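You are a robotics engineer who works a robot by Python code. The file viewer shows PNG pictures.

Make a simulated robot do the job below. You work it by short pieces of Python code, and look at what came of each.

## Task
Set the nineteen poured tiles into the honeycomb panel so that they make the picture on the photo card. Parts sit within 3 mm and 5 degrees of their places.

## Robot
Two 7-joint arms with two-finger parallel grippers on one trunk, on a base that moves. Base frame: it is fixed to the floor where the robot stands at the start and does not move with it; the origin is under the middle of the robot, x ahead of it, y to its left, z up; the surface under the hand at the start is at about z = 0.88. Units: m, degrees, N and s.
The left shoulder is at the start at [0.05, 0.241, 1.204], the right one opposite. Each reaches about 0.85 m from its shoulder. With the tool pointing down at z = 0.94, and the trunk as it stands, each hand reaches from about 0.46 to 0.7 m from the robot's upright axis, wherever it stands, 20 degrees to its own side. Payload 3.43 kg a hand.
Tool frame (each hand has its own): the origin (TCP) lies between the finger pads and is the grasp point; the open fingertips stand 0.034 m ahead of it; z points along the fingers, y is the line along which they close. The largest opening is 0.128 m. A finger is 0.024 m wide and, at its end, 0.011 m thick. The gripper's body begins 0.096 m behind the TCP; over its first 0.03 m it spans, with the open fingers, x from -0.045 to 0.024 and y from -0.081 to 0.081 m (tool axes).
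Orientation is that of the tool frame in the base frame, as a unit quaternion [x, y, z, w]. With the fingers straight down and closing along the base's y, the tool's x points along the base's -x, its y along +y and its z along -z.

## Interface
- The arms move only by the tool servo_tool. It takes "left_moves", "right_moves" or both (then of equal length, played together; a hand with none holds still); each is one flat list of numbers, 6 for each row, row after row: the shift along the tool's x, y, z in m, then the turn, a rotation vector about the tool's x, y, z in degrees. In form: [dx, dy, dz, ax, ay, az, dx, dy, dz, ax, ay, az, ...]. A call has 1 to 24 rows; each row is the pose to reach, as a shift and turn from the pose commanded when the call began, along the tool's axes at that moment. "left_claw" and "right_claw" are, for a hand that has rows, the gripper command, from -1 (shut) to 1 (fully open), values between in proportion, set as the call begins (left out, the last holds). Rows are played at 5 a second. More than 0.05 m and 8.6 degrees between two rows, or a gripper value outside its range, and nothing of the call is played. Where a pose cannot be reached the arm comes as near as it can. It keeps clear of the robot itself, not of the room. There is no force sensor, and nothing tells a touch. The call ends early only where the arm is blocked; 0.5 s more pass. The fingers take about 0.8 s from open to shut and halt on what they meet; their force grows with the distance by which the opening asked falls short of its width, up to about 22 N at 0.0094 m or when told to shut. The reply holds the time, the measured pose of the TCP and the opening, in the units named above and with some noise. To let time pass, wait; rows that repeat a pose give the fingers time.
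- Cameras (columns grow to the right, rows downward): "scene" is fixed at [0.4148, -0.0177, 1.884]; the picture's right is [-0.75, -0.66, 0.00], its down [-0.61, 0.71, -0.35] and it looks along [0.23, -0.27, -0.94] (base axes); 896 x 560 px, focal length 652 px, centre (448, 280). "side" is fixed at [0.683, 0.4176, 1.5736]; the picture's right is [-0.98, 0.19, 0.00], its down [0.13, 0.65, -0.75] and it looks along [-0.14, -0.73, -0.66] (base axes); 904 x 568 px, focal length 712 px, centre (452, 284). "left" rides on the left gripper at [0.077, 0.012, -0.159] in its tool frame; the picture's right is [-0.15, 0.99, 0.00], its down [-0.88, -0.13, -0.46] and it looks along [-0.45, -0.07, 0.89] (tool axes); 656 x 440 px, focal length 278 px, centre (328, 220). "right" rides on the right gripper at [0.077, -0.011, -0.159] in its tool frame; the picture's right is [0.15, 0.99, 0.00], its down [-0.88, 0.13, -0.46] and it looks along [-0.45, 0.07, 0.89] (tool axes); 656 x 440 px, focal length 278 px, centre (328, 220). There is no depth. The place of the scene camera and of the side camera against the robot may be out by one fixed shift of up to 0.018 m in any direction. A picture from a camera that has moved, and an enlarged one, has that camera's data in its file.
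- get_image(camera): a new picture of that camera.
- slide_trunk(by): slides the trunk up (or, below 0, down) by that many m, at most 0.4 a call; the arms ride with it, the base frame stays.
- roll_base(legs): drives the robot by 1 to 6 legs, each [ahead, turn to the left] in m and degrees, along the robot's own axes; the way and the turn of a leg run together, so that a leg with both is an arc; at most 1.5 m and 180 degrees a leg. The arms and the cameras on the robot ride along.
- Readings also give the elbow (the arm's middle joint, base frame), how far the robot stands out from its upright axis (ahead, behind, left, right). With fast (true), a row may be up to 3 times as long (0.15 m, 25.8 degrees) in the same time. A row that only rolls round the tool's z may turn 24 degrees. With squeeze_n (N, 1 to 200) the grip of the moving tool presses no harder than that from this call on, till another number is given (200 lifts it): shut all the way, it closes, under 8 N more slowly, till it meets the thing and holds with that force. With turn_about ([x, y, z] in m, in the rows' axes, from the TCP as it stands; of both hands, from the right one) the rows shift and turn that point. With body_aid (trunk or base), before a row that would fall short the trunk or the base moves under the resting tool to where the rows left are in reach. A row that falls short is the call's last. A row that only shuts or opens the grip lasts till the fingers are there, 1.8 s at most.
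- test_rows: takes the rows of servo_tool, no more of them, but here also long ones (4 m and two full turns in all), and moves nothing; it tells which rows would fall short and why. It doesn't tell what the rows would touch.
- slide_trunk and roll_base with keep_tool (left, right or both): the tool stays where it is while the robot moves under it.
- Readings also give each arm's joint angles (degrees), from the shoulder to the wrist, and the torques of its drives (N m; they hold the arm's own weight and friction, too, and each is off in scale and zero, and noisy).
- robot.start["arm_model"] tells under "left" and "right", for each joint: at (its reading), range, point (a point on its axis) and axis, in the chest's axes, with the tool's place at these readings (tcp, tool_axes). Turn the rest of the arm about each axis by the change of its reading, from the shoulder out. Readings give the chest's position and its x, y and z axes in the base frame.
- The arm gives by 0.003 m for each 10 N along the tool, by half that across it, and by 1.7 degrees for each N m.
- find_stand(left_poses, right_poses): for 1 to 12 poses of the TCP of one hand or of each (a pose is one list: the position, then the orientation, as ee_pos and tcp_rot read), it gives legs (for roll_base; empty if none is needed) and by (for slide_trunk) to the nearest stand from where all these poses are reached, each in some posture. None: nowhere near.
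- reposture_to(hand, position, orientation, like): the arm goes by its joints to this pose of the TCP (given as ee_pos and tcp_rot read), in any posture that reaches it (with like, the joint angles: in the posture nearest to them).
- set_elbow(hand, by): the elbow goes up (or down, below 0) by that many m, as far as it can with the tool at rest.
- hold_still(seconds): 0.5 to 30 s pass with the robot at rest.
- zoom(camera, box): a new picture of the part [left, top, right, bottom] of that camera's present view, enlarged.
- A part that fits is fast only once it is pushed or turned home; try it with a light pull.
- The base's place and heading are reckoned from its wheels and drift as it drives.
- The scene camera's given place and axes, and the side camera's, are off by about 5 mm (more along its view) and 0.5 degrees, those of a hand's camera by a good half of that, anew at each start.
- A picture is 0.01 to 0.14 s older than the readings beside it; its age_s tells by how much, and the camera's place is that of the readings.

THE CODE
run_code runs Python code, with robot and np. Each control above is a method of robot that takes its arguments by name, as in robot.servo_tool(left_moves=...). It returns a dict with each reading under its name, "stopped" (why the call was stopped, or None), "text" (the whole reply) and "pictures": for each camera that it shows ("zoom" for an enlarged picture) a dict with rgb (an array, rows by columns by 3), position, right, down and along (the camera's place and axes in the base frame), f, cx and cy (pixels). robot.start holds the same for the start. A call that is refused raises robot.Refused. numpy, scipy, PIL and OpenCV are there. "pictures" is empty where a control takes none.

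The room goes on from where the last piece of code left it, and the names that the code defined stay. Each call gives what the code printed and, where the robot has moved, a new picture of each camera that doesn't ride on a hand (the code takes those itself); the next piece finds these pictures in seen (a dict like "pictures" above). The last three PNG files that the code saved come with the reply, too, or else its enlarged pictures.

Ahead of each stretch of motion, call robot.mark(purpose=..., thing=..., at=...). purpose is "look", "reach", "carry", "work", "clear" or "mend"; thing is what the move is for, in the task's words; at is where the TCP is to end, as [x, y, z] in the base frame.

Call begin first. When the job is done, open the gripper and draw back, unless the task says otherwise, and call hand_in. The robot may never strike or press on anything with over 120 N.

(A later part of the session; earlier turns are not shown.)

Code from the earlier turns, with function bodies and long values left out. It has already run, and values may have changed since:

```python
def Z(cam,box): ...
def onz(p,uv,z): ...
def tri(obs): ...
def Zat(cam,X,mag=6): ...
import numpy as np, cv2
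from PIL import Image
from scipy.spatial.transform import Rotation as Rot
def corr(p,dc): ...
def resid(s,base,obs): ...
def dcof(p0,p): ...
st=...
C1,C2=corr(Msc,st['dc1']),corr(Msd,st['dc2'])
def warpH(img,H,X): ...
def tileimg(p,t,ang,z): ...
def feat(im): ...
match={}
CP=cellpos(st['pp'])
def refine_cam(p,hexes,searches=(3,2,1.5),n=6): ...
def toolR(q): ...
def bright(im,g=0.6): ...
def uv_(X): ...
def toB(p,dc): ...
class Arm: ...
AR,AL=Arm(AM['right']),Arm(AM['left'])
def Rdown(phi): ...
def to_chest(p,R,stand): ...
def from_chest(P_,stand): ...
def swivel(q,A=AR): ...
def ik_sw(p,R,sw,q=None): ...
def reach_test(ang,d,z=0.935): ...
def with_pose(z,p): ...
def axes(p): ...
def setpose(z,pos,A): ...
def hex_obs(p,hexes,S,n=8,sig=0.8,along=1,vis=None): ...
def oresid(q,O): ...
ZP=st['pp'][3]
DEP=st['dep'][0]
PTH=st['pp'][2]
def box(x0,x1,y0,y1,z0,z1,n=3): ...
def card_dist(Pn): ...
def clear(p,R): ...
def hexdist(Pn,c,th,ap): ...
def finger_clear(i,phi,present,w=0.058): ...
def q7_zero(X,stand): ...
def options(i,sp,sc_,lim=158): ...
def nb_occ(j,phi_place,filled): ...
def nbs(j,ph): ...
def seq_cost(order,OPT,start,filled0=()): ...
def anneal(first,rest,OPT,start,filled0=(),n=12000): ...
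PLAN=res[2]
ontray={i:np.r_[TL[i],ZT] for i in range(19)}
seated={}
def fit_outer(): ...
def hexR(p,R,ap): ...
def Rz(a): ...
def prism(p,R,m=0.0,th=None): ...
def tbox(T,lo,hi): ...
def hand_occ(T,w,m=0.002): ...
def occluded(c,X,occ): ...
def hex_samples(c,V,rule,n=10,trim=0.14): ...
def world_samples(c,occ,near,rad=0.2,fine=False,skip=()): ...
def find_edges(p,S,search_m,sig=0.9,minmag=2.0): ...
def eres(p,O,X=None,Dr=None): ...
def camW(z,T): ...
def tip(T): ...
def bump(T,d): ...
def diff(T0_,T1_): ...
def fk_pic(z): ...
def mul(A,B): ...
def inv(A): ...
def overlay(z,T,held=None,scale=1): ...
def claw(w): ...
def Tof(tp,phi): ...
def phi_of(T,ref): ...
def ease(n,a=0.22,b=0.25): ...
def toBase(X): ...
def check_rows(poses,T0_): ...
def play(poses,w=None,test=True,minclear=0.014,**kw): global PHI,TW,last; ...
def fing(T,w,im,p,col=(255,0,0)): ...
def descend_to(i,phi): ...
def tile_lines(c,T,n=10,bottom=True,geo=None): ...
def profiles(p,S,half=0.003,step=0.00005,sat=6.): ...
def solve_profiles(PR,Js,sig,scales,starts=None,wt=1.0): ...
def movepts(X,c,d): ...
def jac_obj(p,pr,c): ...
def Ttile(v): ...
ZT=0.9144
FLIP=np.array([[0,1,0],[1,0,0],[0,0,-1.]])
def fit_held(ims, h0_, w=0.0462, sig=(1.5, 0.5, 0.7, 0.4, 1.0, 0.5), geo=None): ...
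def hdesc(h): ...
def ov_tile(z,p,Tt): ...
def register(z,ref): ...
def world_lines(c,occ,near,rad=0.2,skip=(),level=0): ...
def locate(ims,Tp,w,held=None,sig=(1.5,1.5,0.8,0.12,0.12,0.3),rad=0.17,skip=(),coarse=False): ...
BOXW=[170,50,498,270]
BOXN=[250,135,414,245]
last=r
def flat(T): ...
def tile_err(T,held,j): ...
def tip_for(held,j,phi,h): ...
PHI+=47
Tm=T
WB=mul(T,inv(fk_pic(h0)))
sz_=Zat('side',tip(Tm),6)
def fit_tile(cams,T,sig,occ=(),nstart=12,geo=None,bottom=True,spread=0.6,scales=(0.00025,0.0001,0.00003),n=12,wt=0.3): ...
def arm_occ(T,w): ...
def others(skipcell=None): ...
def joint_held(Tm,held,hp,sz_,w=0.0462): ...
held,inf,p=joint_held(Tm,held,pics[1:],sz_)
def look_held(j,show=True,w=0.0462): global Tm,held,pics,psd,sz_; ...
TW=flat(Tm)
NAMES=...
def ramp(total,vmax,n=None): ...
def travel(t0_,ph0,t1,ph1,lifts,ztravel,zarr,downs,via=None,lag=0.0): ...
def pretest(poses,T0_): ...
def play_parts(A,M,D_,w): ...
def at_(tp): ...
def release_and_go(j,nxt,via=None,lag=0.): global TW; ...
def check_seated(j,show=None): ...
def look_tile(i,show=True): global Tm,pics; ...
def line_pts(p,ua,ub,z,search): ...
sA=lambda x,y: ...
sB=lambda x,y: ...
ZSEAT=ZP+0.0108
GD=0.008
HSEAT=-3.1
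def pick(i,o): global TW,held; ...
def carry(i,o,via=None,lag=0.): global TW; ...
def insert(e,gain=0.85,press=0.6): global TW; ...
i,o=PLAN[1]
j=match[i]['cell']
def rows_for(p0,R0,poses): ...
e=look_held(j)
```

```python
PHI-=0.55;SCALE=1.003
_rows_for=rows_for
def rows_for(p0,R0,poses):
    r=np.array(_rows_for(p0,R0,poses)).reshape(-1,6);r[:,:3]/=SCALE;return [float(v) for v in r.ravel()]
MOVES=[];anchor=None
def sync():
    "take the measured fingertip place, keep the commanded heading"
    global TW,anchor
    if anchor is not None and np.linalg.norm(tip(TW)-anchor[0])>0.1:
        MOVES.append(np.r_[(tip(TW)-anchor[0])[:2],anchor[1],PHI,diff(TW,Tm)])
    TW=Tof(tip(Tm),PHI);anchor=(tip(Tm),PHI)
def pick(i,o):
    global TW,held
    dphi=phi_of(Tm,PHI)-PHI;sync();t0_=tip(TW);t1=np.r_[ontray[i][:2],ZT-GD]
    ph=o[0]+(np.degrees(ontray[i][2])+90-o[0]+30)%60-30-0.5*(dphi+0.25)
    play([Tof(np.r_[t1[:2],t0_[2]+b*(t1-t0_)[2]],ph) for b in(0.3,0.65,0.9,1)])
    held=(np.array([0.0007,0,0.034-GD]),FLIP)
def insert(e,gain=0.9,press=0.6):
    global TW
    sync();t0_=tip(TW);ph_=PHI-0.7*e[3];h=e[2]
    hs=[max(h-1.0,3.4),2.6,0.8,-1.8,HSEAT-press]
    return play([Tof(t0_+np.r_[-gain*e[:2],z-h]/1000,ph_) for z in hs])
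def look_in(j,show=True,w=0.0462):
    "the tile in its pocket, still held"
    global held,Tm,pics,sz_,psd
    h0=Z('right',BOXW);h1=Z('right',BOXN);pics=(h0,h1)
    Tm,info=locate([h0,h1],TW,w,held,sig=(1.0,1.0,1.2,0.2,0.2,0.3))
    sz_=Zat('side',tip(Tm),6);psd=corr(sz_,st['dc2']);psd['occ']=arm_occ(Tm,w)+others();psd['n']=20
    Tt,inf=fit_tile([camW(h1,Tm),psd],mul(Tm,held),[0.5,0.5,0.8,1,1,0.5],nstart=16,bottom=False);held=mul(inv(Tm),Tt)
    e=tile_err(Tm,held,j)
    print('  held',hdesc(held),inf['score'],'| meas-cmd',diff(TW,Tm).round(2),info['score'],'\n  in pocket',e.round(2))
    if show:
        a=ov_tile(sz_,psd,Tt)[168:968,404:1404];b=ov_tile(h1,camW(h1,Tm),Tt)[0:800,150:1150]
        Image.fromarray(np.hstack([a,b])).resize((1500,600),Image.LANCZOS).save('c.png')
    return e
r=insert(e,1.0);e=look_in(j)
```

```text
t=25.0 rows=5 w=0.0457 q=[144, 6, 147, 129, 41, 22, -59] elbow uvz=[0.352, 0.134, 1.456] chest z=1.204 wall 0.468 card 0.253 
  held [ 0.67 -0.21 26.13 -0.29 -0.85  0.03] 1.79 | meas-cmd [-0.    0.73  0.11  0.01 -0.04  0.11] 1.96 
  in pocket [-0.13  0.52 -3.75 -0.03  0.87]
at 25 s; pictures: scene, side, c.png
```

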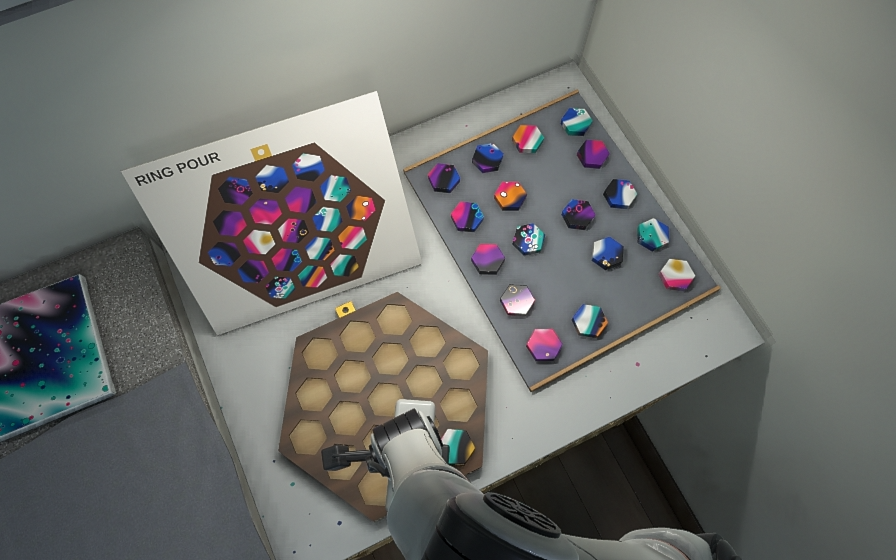

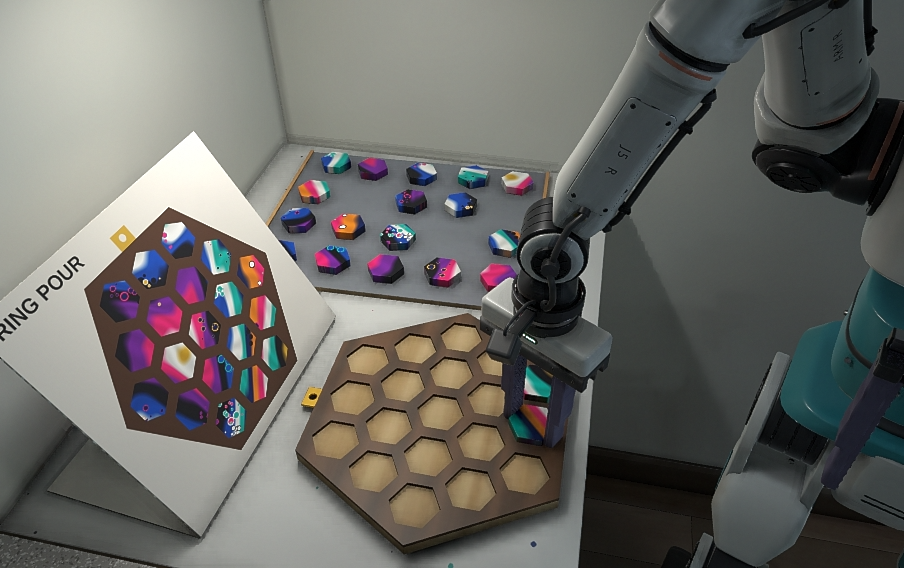

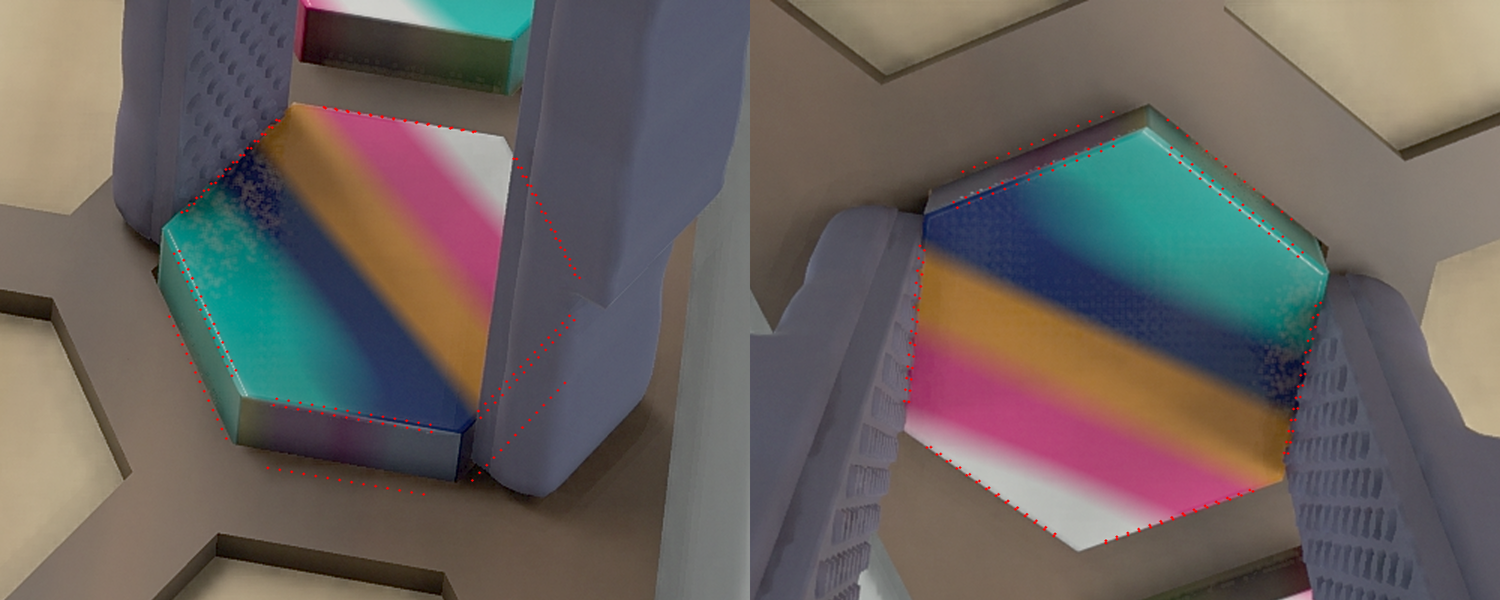

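```python
def verify(j,show='b.png'):
    Tt,e,inf=check_seated(j,show)
    if inf['score']>1.2 and np.abs(e[:2]).max()<1.0 and abs(e[2]-10.5)<1.0: seated[j]=np.r_[Tt[0][:2],np.arctan2(Tt[1][1,0],Tt[1][0,0]),ZSEAT]
    else: print('  !! check cell',j)
    return e
r=release_and_go(j,PLAN[2]);look_tile(PLAN[2][0]);verify(j)
```

```text
t=26.4 rows=3 w=0.0507 q=[147, 3, 145, 130, 39, 26, -58] elbow uvz=[0.335, 0.129, 1.466] chest z=1.204 wall 0.468 card 0.253 
t=29.5 rows=14 w=0.0591 q=[152, 62, 60, 92, 63, 63, -142] elbow uvz=[0.527, -0.08, 1.335] chest z=1.203 wall 0.030 card 0.220 
  at tile 4 meas-cmd [ 0.43 -1.   -0.17  0.03  0.    0.15] {'n': 250, 'score': 1.77, 'bg': 0.58}
  seated 17 [ 0.07  0.8  10.73 -0.09  0.1 ] {'n': 276, 'score': 1.89, 'bg': 0.62, 'per': [144, 132]}
at 30 s; pictures: scene, side, a.png, b.png
```

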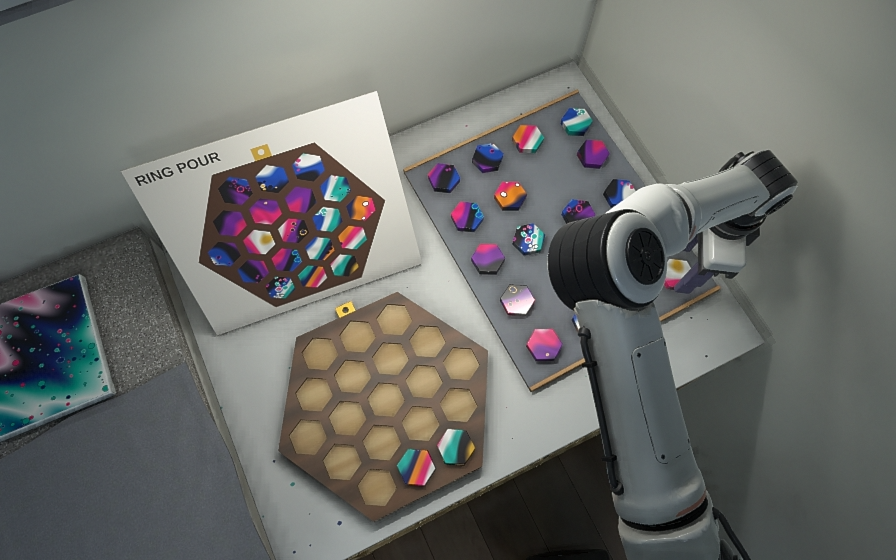

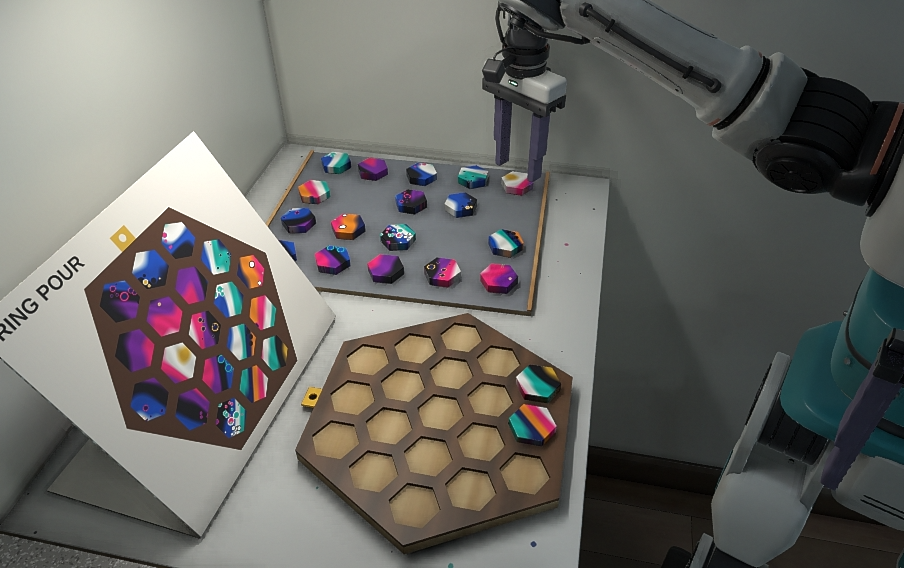

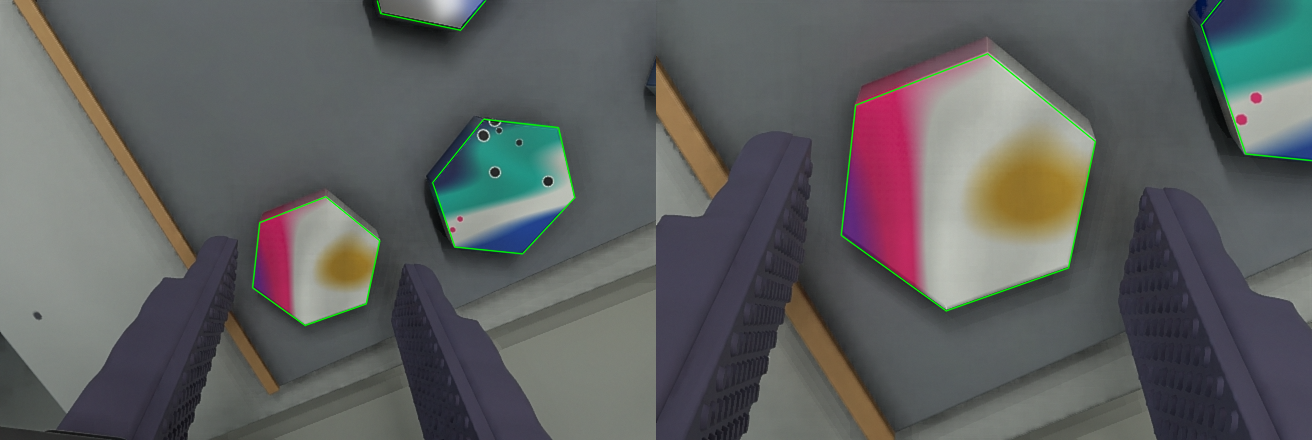

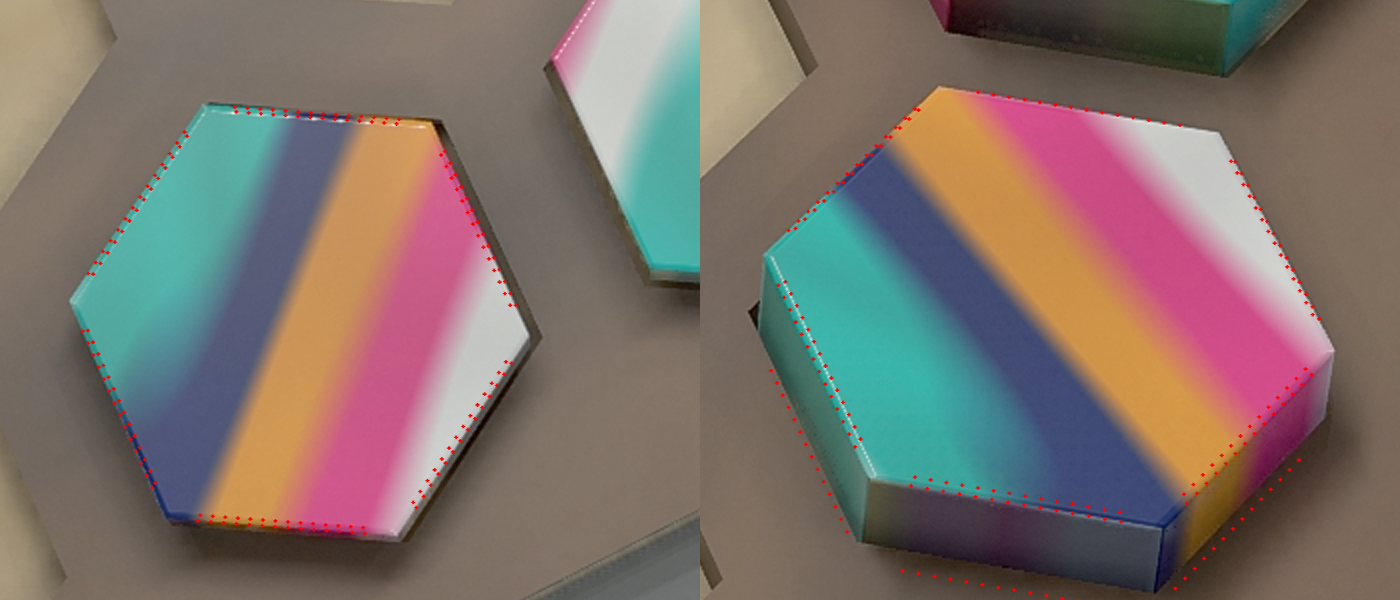

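```python
def place_step(k,via=None,lag=0.):
    global i,o,j,e
    i,o=PLAN[k];j=match[i]['cell']
    pick(i,o);carry(i,o,via,lag);e=look_held(j)
    assert np.abs(e[:2]).max()<3.0 and 3.0<e[2]<6.5 and abs(e[3])<1.5 and e[4]<2,e
    insert(e);e=look_in(j)
    return e
def ok_in(e): return np.abs(e[:2]).max()<1.2 and -4.3<e[2]<-2.3 and e[4]<1.6
place_step(2);print(ok_in(e))
```

```text
t=30.6 rows=4 w=0.0591 q=[153, 64, 62, 92, 64, 59, -142] elbow uvz=[0.532, -0.088, 1.322] chest z=1.203 wall 0.030 card 0.339 
t=35.5 rows=20 w=0.0461 q=[108, -11, 114, 101, 75, 67, -14] elbow uvz=[0.308, 0.253, 1.302] chest z=1.205 wall 0.030 card 0.163 
  held [-0.64 -0.17 26.04 -0.58 -0.46  0.01] {'n': 391, 'score': 1.56, 'bg': 0.49, 'per': [168, 168, 55]} | meas-cmd [-0.93  1.41 -0.1  -0.13 -0.15  0.09] {'n': 659, 'score': 2.02, 'bg': 0.5} 
  tile err [-2.24  1.99  4.55  0.08  0.7 ]
t=36.8 rows=5 w=0.0461 q=[107, -10, 115, 101, 76, 66, -14] elbow uvz=[0.315, 0.261, 1.299] chest z=1.205 wall 0.323 card 0.168 
  held [-0.68 -0.13 26.08 -0.9  -0.81  0.  ] 1.57 | meas-cmd [ 0.25  0.36  0.21 -0.1  -0.15  0.2 ] 2.02 
  in pocket [-0.14  0.5  -3.52  0.14  1.12]
True
at 37 s; pictures: scene, side, a.png, c.png
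```

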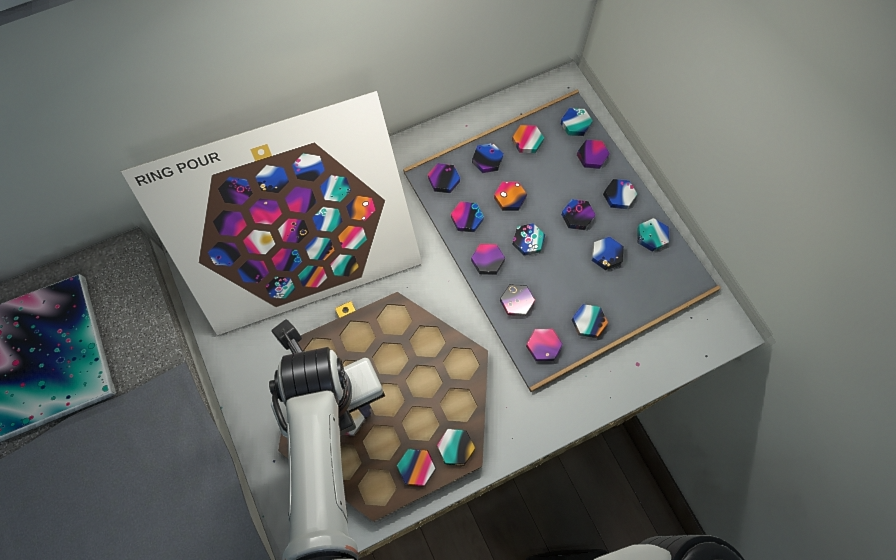

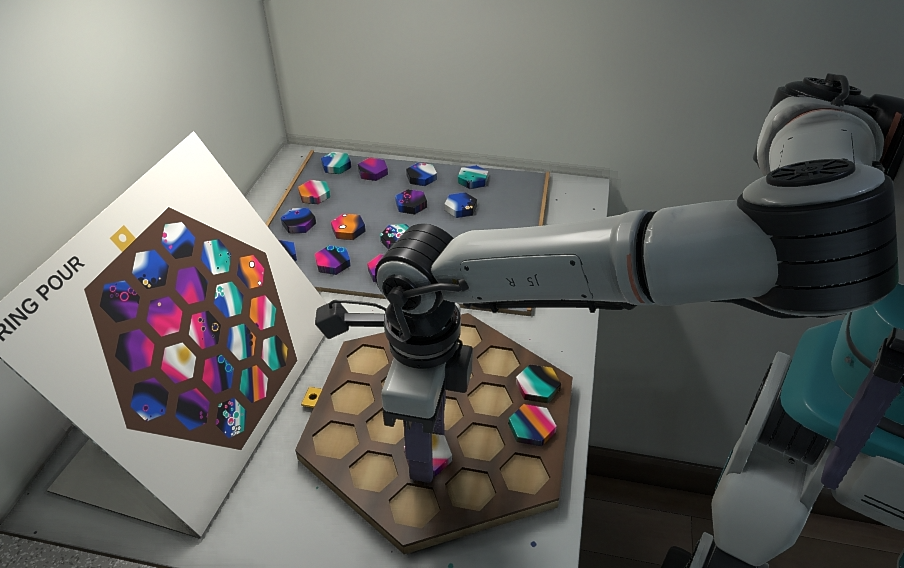

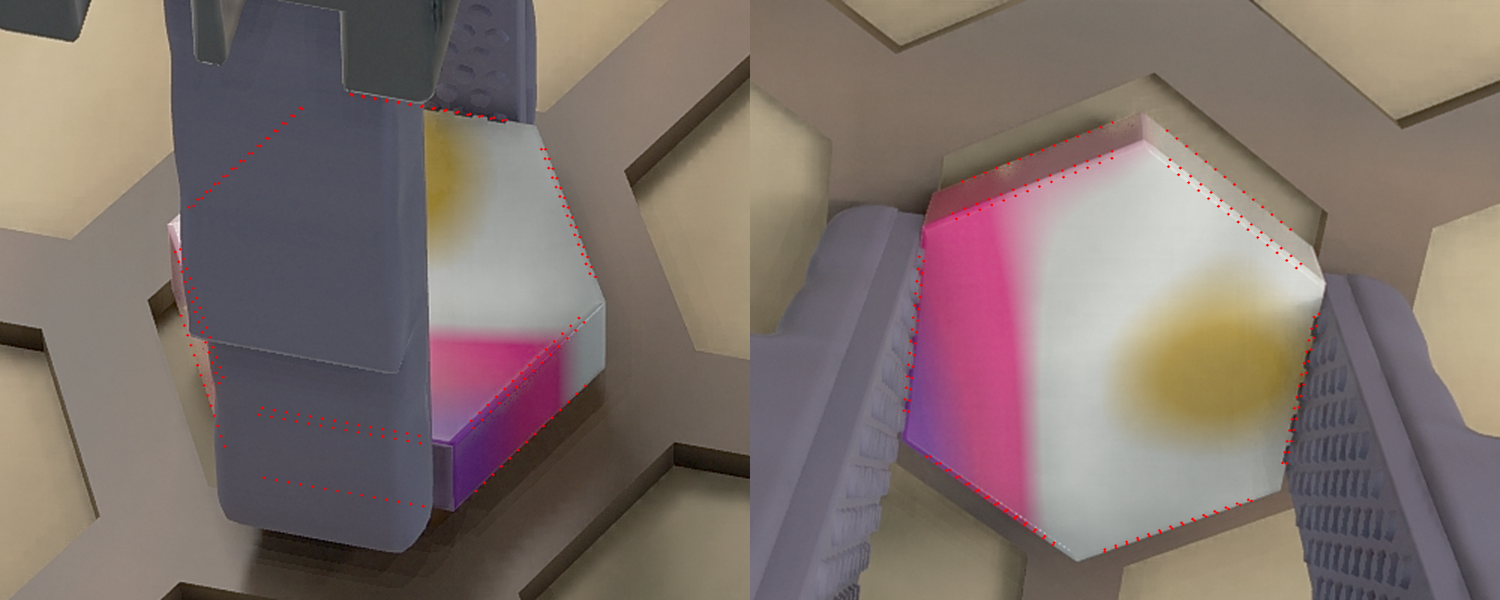

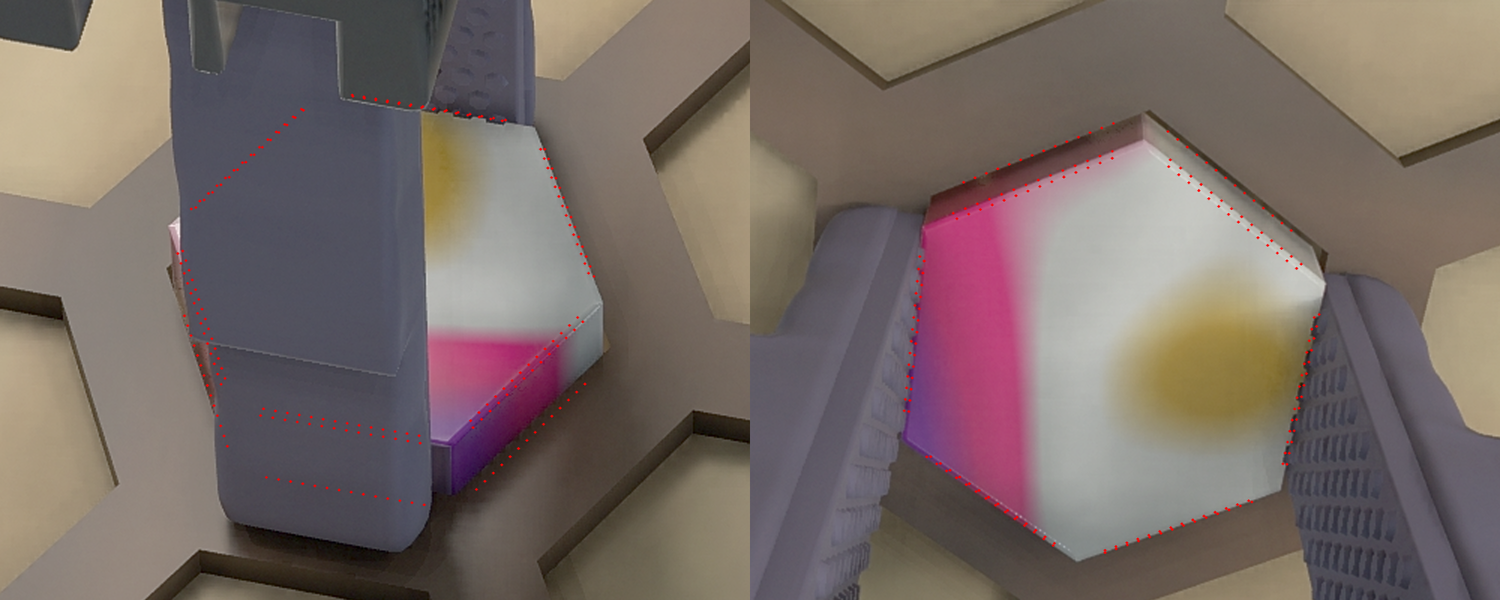

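```python
def cycle(k,via1=None,via2=None,lag1=0.,lag2=0.):
    global j
    assert ok_in(e),e
    jp=j;release_and_go(jp,PLAN[k],via1,lag1);inf=look_tile(PLAN[k][0],show=False);ev=verify(jp)
    d=diff(TW,Tm);assert inf['score']>1.2 and np.abs(d[:2]).max()<3.5 and abs(d[2])<1.5,(inf,d)
    assert abs(ev[2]-10.6)<1.0 and ev[4]<1.5,ev
    place_step(k,via2,lag2);print(ok_in(e))
cycle(3)
```

```text
t=38.5 rows=3 w=0.0509 q=[109, -11, 113, 101, 74, 68, -14] elbow uvz=[0.311, 0.257, 1.309] chest z=1.205 wall 0.323 card 0.168 
t=41.4 rows=12 w=0.0590 q=[126, 38, 88, 117, 72, 59, -77] elbow uvz=[0.504, 0.067, 1.352] chest z=1.203 wall 0.188 card 0.173 
  at tile 13 meas-cmd [ 0.91  0.02 -0.49  0.01 -0.01  0.38] {'n': 261, 'score': 1.76, 'bg': 0.64}
  seated 8 [ 0.16  0.58 10.49  0.09  0.71] {'n': 288, 'score': 2.08, 'bg': 0.62, 'per': [144, 144]}
t=42.6 rows=4 w=0.0590 q=[126, 41, 92, 117, 75, 55, -77] elbow uvz=[0.515, 0.061, 1.348] chest z=1.203 wall 0.187 card 0.235 
t=46.3 rows=14 w=0.0462 q=[113, -12, 114, 124, 80, 63, -35] elbow uvz=[0.301, 0.251, 1.325] chest z=1.203 wall 0.187 card 0.201 
  held [ 0.33 -0.1  26.23 -0.31  0.18 -0.28] {'n': 479, 'score': 1.6, 'bg': 0.56, 'per': [168, 168, 143]} | meas-cmd [-1.02  0.47  0.8  -0.04 -0.03  0.19] {'n': 697, 'score': 1.99, 'bg': 0.53} 
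  tile err [-1.31  0.62  5.27  0.46  0.4 ]
t=47.8 rows=5 w=0.0462 q=[112, -11, 115, 123, 81, 61, -35] elbow uvz=[0.302, 0.25, 1.323] chest z=1.205 wall 0.378 card 0.215 
  held [ 0.36 -0.1  26.11 -0.48  0.34 -0.24] 1.66 | meas-cmd [ 0.23  0.09  0.18 -0.03 -0.05  0.49] 2.0 
  in pocket [ 0.16  0.09 -3.4   0.4   0.62]
True
at 48 s; pictures: scene, side, b.png, a.png, c.png
```

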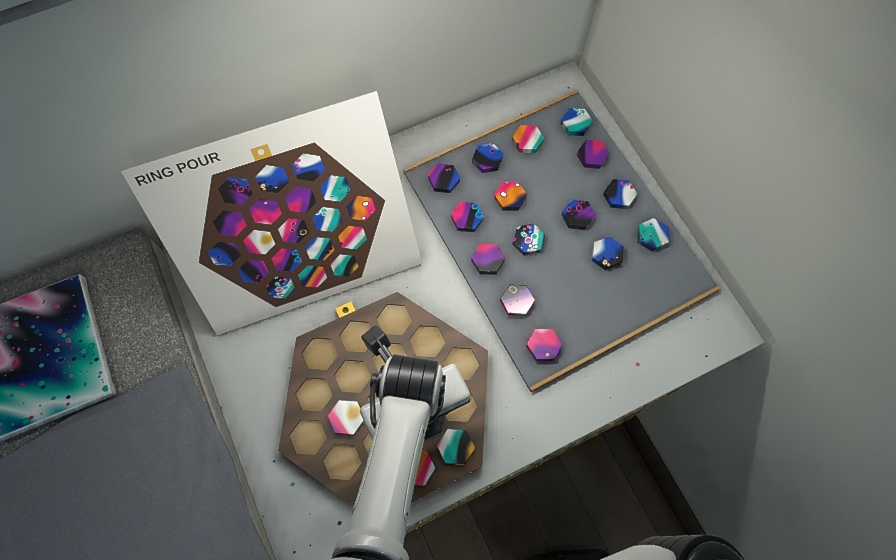

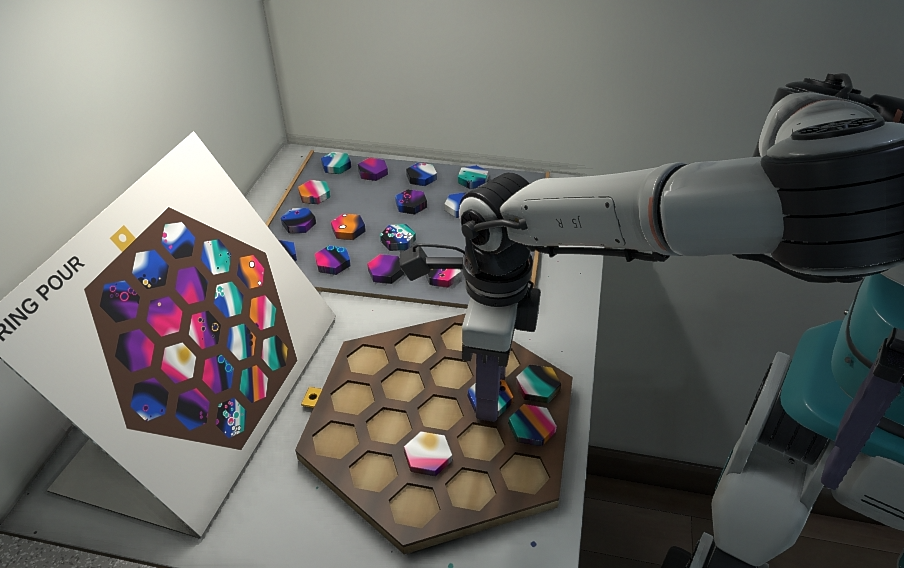

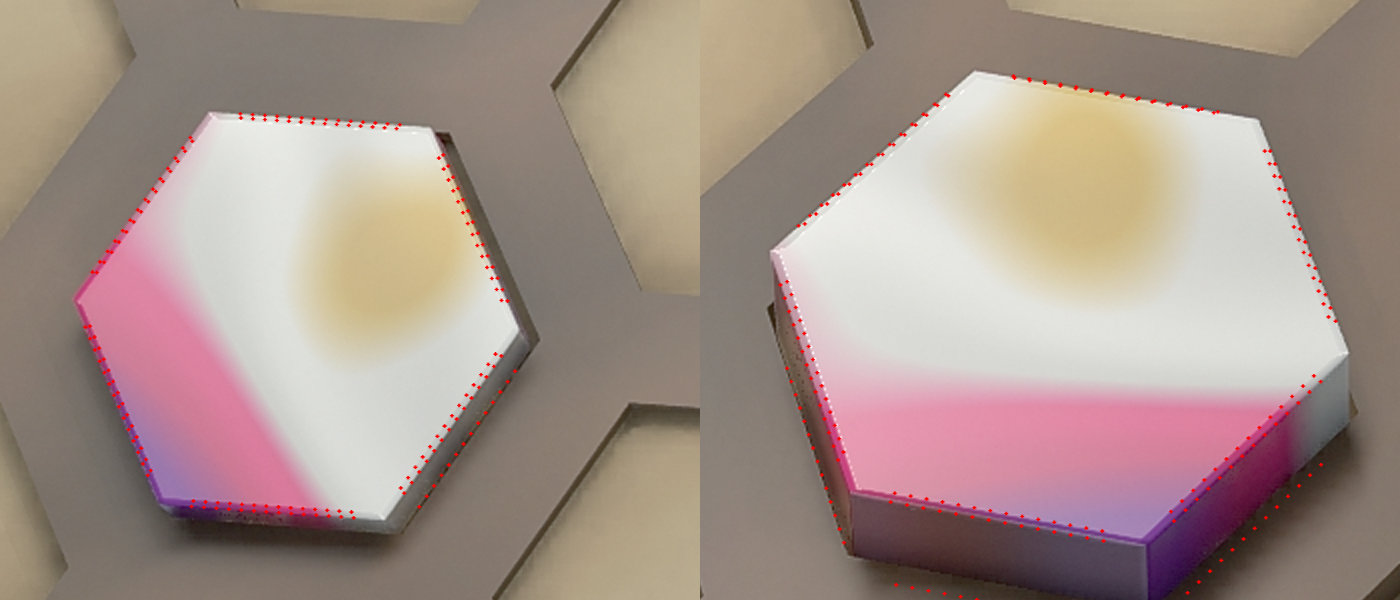

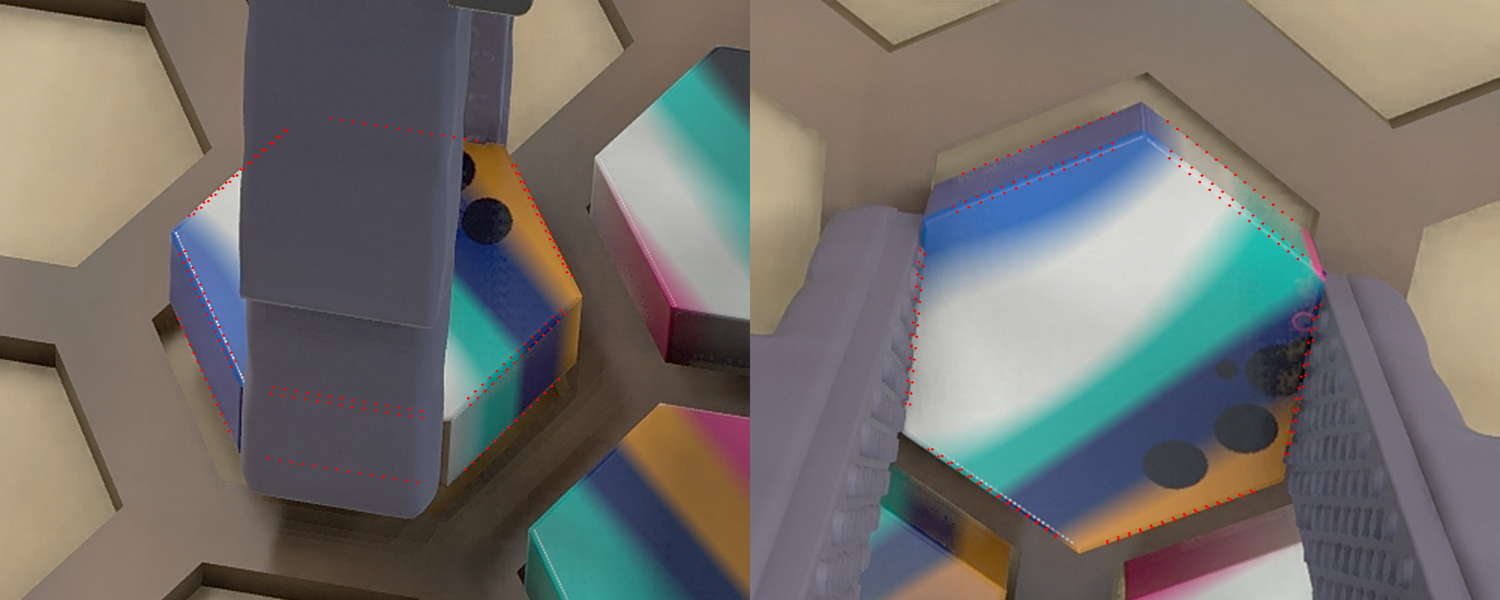

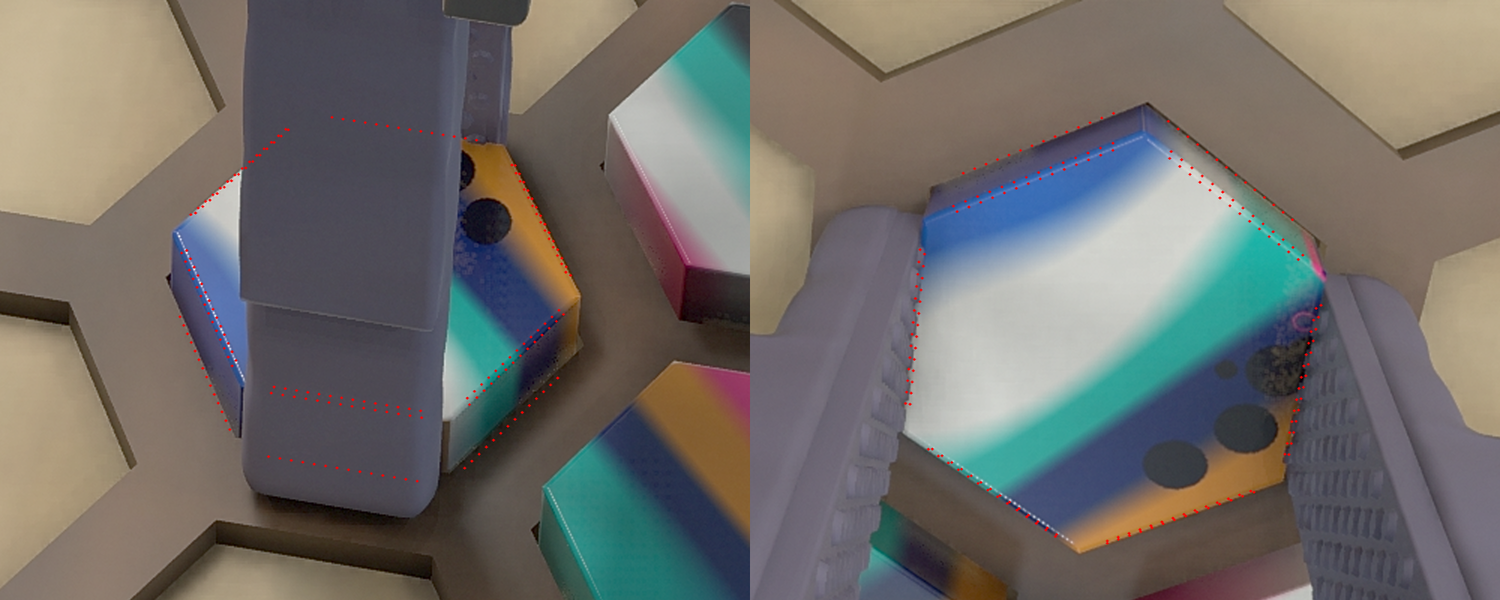

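```python
def trim(d):
    global PHI,TW,anchor
    PHI+=d;TW=Tof(tip(TW),PHI)
print(np.array(MOVES).round(3))
trim(0.15)
cycle(4)
```

```text
[[ -0.119  -0.493  36.367  33.477   0.427  -0.996  -0.169   0.031   0.001   0.146]
 [  0.238   0.509  33.477 -23.083  -0.927   1.41   -0.101  -0.133  -0.154   0.089]
 [ -0.178  -0.356 -23.083 -27.983   0.908   0.023  -0.486   0.015  -0.01    0.38 ]
 [  0.092   0.29  -27.983 -23.083  -1.019   0.468   0.796  -0.036  -0.035   0.189]]
t=49.3 rows=3 w=0.0512 q=[114, -12, 113, 123, 78, 63, -34] elbow uvz=[0.298, 0.247, 1.335] chest z=1.205 wall 0.378 card 0.215 
t=51.4 rows=9 w=0.0589 q=[118, 30, 98, 105, 70, 63, -60] elbow uvz=[0.489, 0.123, 1.335] chest z=1.204 wall 0.271 card 0.126 
  at tile 17 meas-cmd [ 0.22 -0.21  0.67  0.07 -0.07  0.15] {'n': 311, 'score': 1.82, 'bg': 0.63}
  seated 14 [ 0.18  0.35 10.87  0.44  0.44] {'n': 276, 'score': 1.0, 'bg': 0.38, 'per': [144, 132]}
  !! check cell 14
t=52.6 rows=4 w=0.0589 q=[116, 32, 102, 105, 73, 60, -60] elbow uvz=[0.494, 0.118, 1.325] chest z=1.204 wall 0.271 card 0.121 
t=57.9 rows=22 w=0.0460 q=[100, -10, 104, 109, 84, 76, 92] elbow uvz=[0.317, 0.265, 1.264] chest z=1.203 wall 0.268 card 0.117 
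  held [-0.2   0.01 24.99  0.39  0.05  0.26] {'n': 492, 'score': 1.65, 'bg': 0.58, 'per': [168, 168, 156]} | meas-cmd [-0.25  0.45 -0.71  0.02  0.06  0.28] {'n': 753, 'score': 1.97, 'bg': 0.56} 
  tile err [0.51 0.91 5.   0.03 0.35]
t=59.1 rows=5 w=0.0460 q=[99, -9, 104, 109, 85, 75, 92] elbow uvz=[0.323, 0.263, 1.259] chest z=1.203 wall 0.362 card 0.146 
  held [-0.26 -0.17 24.8   0.33 -0.03  0.25] 1.67 | meas-cmd [ 0.21 -0.34  0.39  0.03  0.01  0.37] 1.95 
  in pocket [ 0.42 -0.33 -3.12  0.1   0.3 ]
True
at 59 s; pictures: scene, side, b.png, a.png, c.png
```

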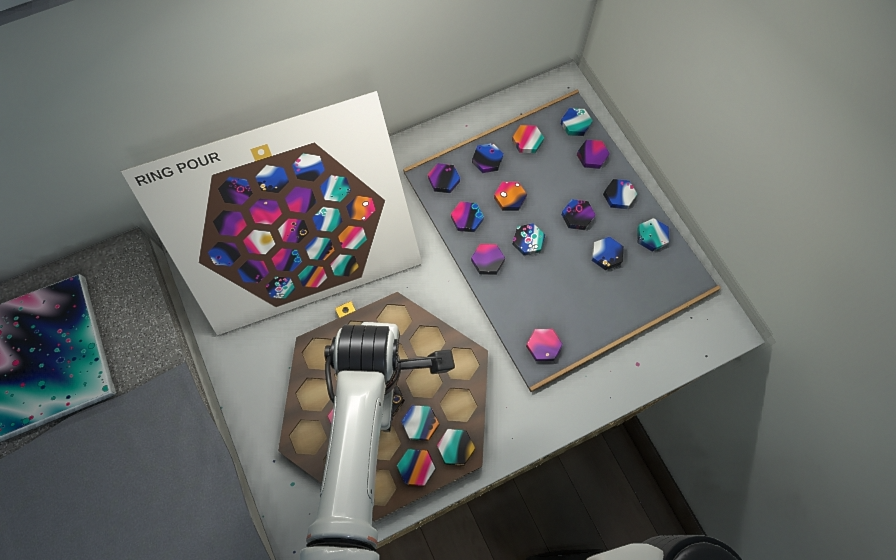

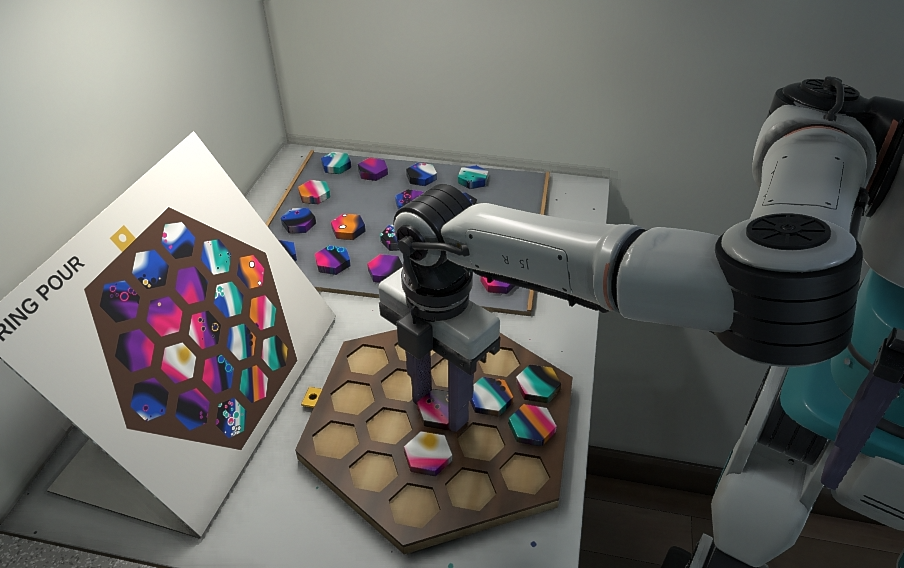

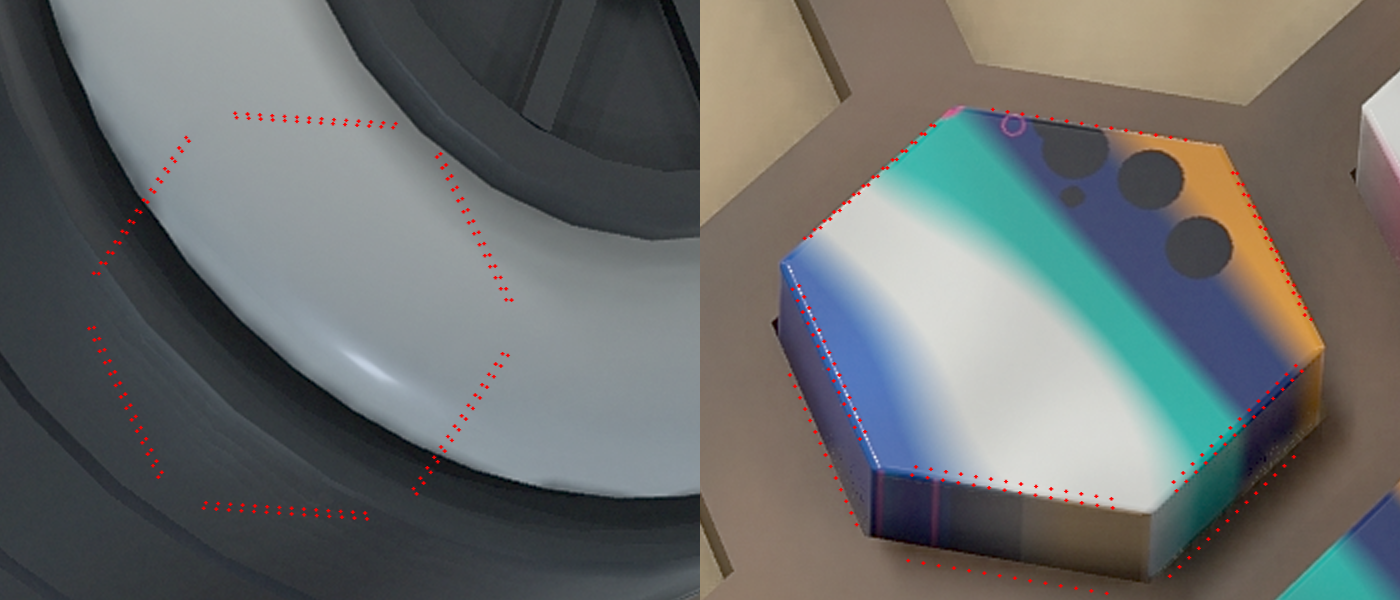

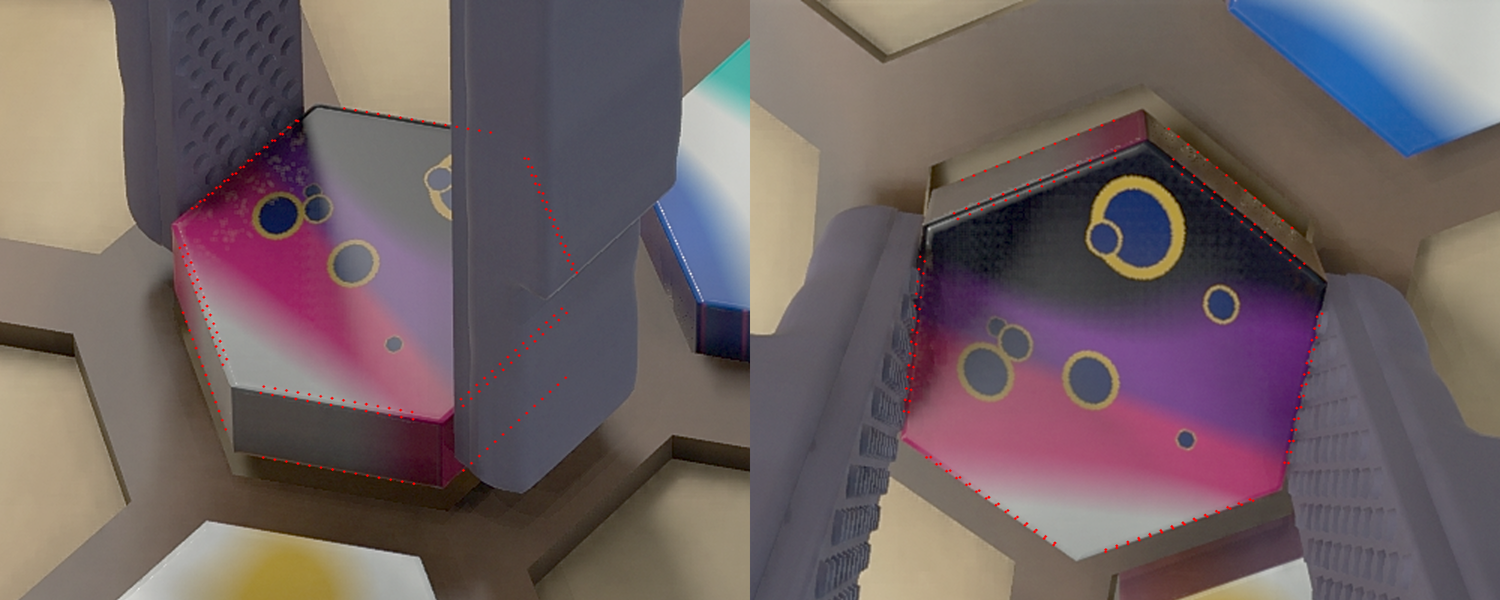

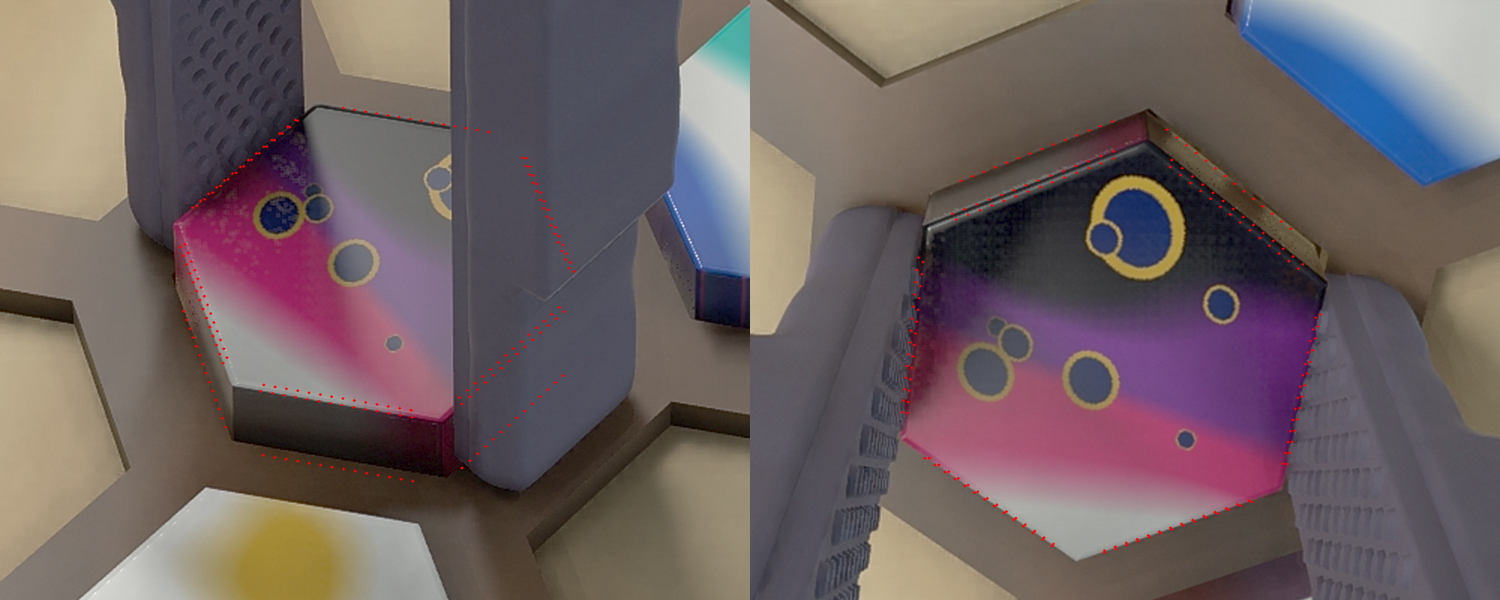

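```python
def arm_hides(c,X,margin=0.075):
    q=np.radians(last['right_joint angles']);pts=AR.fk(q)[2];Rc=np.array(last['chest axes']).T
    Pw=(pts@Rc.T+last['chest position'])@WB[1].T+WB[0];ch=np.r_[Pw[[1,3,5]],[tip(TW)]]
    S=np.concatenate([np.linspace(ch[k],ch[k+1],12) for k in range(3)]);d=(c-X)/np.linalg.norm(c-X);w_=S-X
    return np.linalg.norm(w_-np.outer(w_@d,d),axis=1).min()<margin
def check_seated(j,show=None):
    v=seated[j];X=np.r_[v[:2],v[3]];z1=Zat('scene',X,6);z2=Zat('side',X,6)
    cams=[corr(z1,st['dc1']),corr(z2,st['dc2'])]
    for c in cams: c['occ']=others(j)
    use=[c for c in cams if not arm_hides(c['position'],X,0.085)] or cams[1:]
    Tt,inf=fit_tile(use,Ttile(v),[0.7,0.7,0.7 if len(use)==2 else 0.25,1,1,1],bottom=False,nstart=16);p,R=Tt
    a=np.arctan2(R[1,0],R[0,0]);e=np.r_[(p[:2]-CP[j])*1000,(p[2]-ZP)*1000,(np.degrees(a-PTH)+30)%60-30,np.degrees(np.arccos(min(1,R[2,2])))]
    print('  seated',j,e.round(2),inf)
    if show:
        Image.fromarray(np.hstack([ov_tile(z1,cams[0],Tt)[260:860,546:1246],ov_tile(z2,cams[1],Tt)[268:868,554:1254]])).resize((980,420),Image.LANCZOS).save(show)
    return Tt,e,inf
GD=0.0078
cycle(5)
```

```text
t=60.5 rows=3 w=0.0511 q=[101, -10, 102, 109, 83, 77, 92] elbow uvz=[0.318, 0.263, 1.271] chest z=1.203 wall 0.362 card 0.146 
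t=63.7 rows=14 w=0.0589 q=[108, 72, 82, 74, 82, 83, 135] elbow uvz=[0.556, -0.073, 1.24] chest z=1.201 wall 0.019 card 0.135 
  at tile 3 meas-cmd [-0.33 -0.19 -0.43  0.02  0.03  0.3 ] {'n': 296, 'score': 2.02, 'bg': 0.64}
  seated 9 [ 0.3  -0.4  10.46  0.08  0.47] {'n': 276, 'score': 2.2, 'bg': 0.68, 'per': [144, 132]}
t=64.9 rows=4 w=0.0589 q=[108, 73, 86, 74, 81, 78, 135] elbow uvz=[0.552, -0.075, 1.239] chest z=1.201 wall 0.019 card 0.331 
t=66.4 rows=3 w=0.0460 q=[108, 72, 83, 74, 82, 82, 135] elbow uvz=[0.552, -0.072, 1.242] chest z=1.201 wall 0.019 card 0.331 
t=71.2 rows=22 w=0.0460 q=[104, 8, 104, 104, 80, 72, 21] elbow uvz=[0.411, 0.22, 1.284] chest z=1.204 wall 0.023 card 0.087 
  held [-0.37 -0.02 26.22  0.82 -0.34 -0.08] {'n': 539, 'score': 1.66, 'bg': 0.6, 'per': [168, 168, 203]} | meas-cmd [-0.05  0.16  0.21 -0.14  0.11  0.09] {'n': 372, 'score': 2.07, 'bg': 0.55} 
  tile err [0.02 1.31 4.89 0.17 0.73]
t=72.5 rows=5 w=0.0460 q=[103, 9, 105, 104, 81, 71, 20] elbow uvz=[0.41, 0.222, 1.279] chest z=1.204 wall 0.289 card 0.084 
  held [-0.48 -0.26 26.21  0.37 -0.07 -0.01] 1.66 | meas-cmd [-0.13 -0.24  0.7  -0.1   0.09  0.19] 2.02 
  in pocket [-0.01 -0.04 -2.99  0.08  0.27]
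True
at 72 s; pictures: scene, side, b.png, a.png, c.png
```

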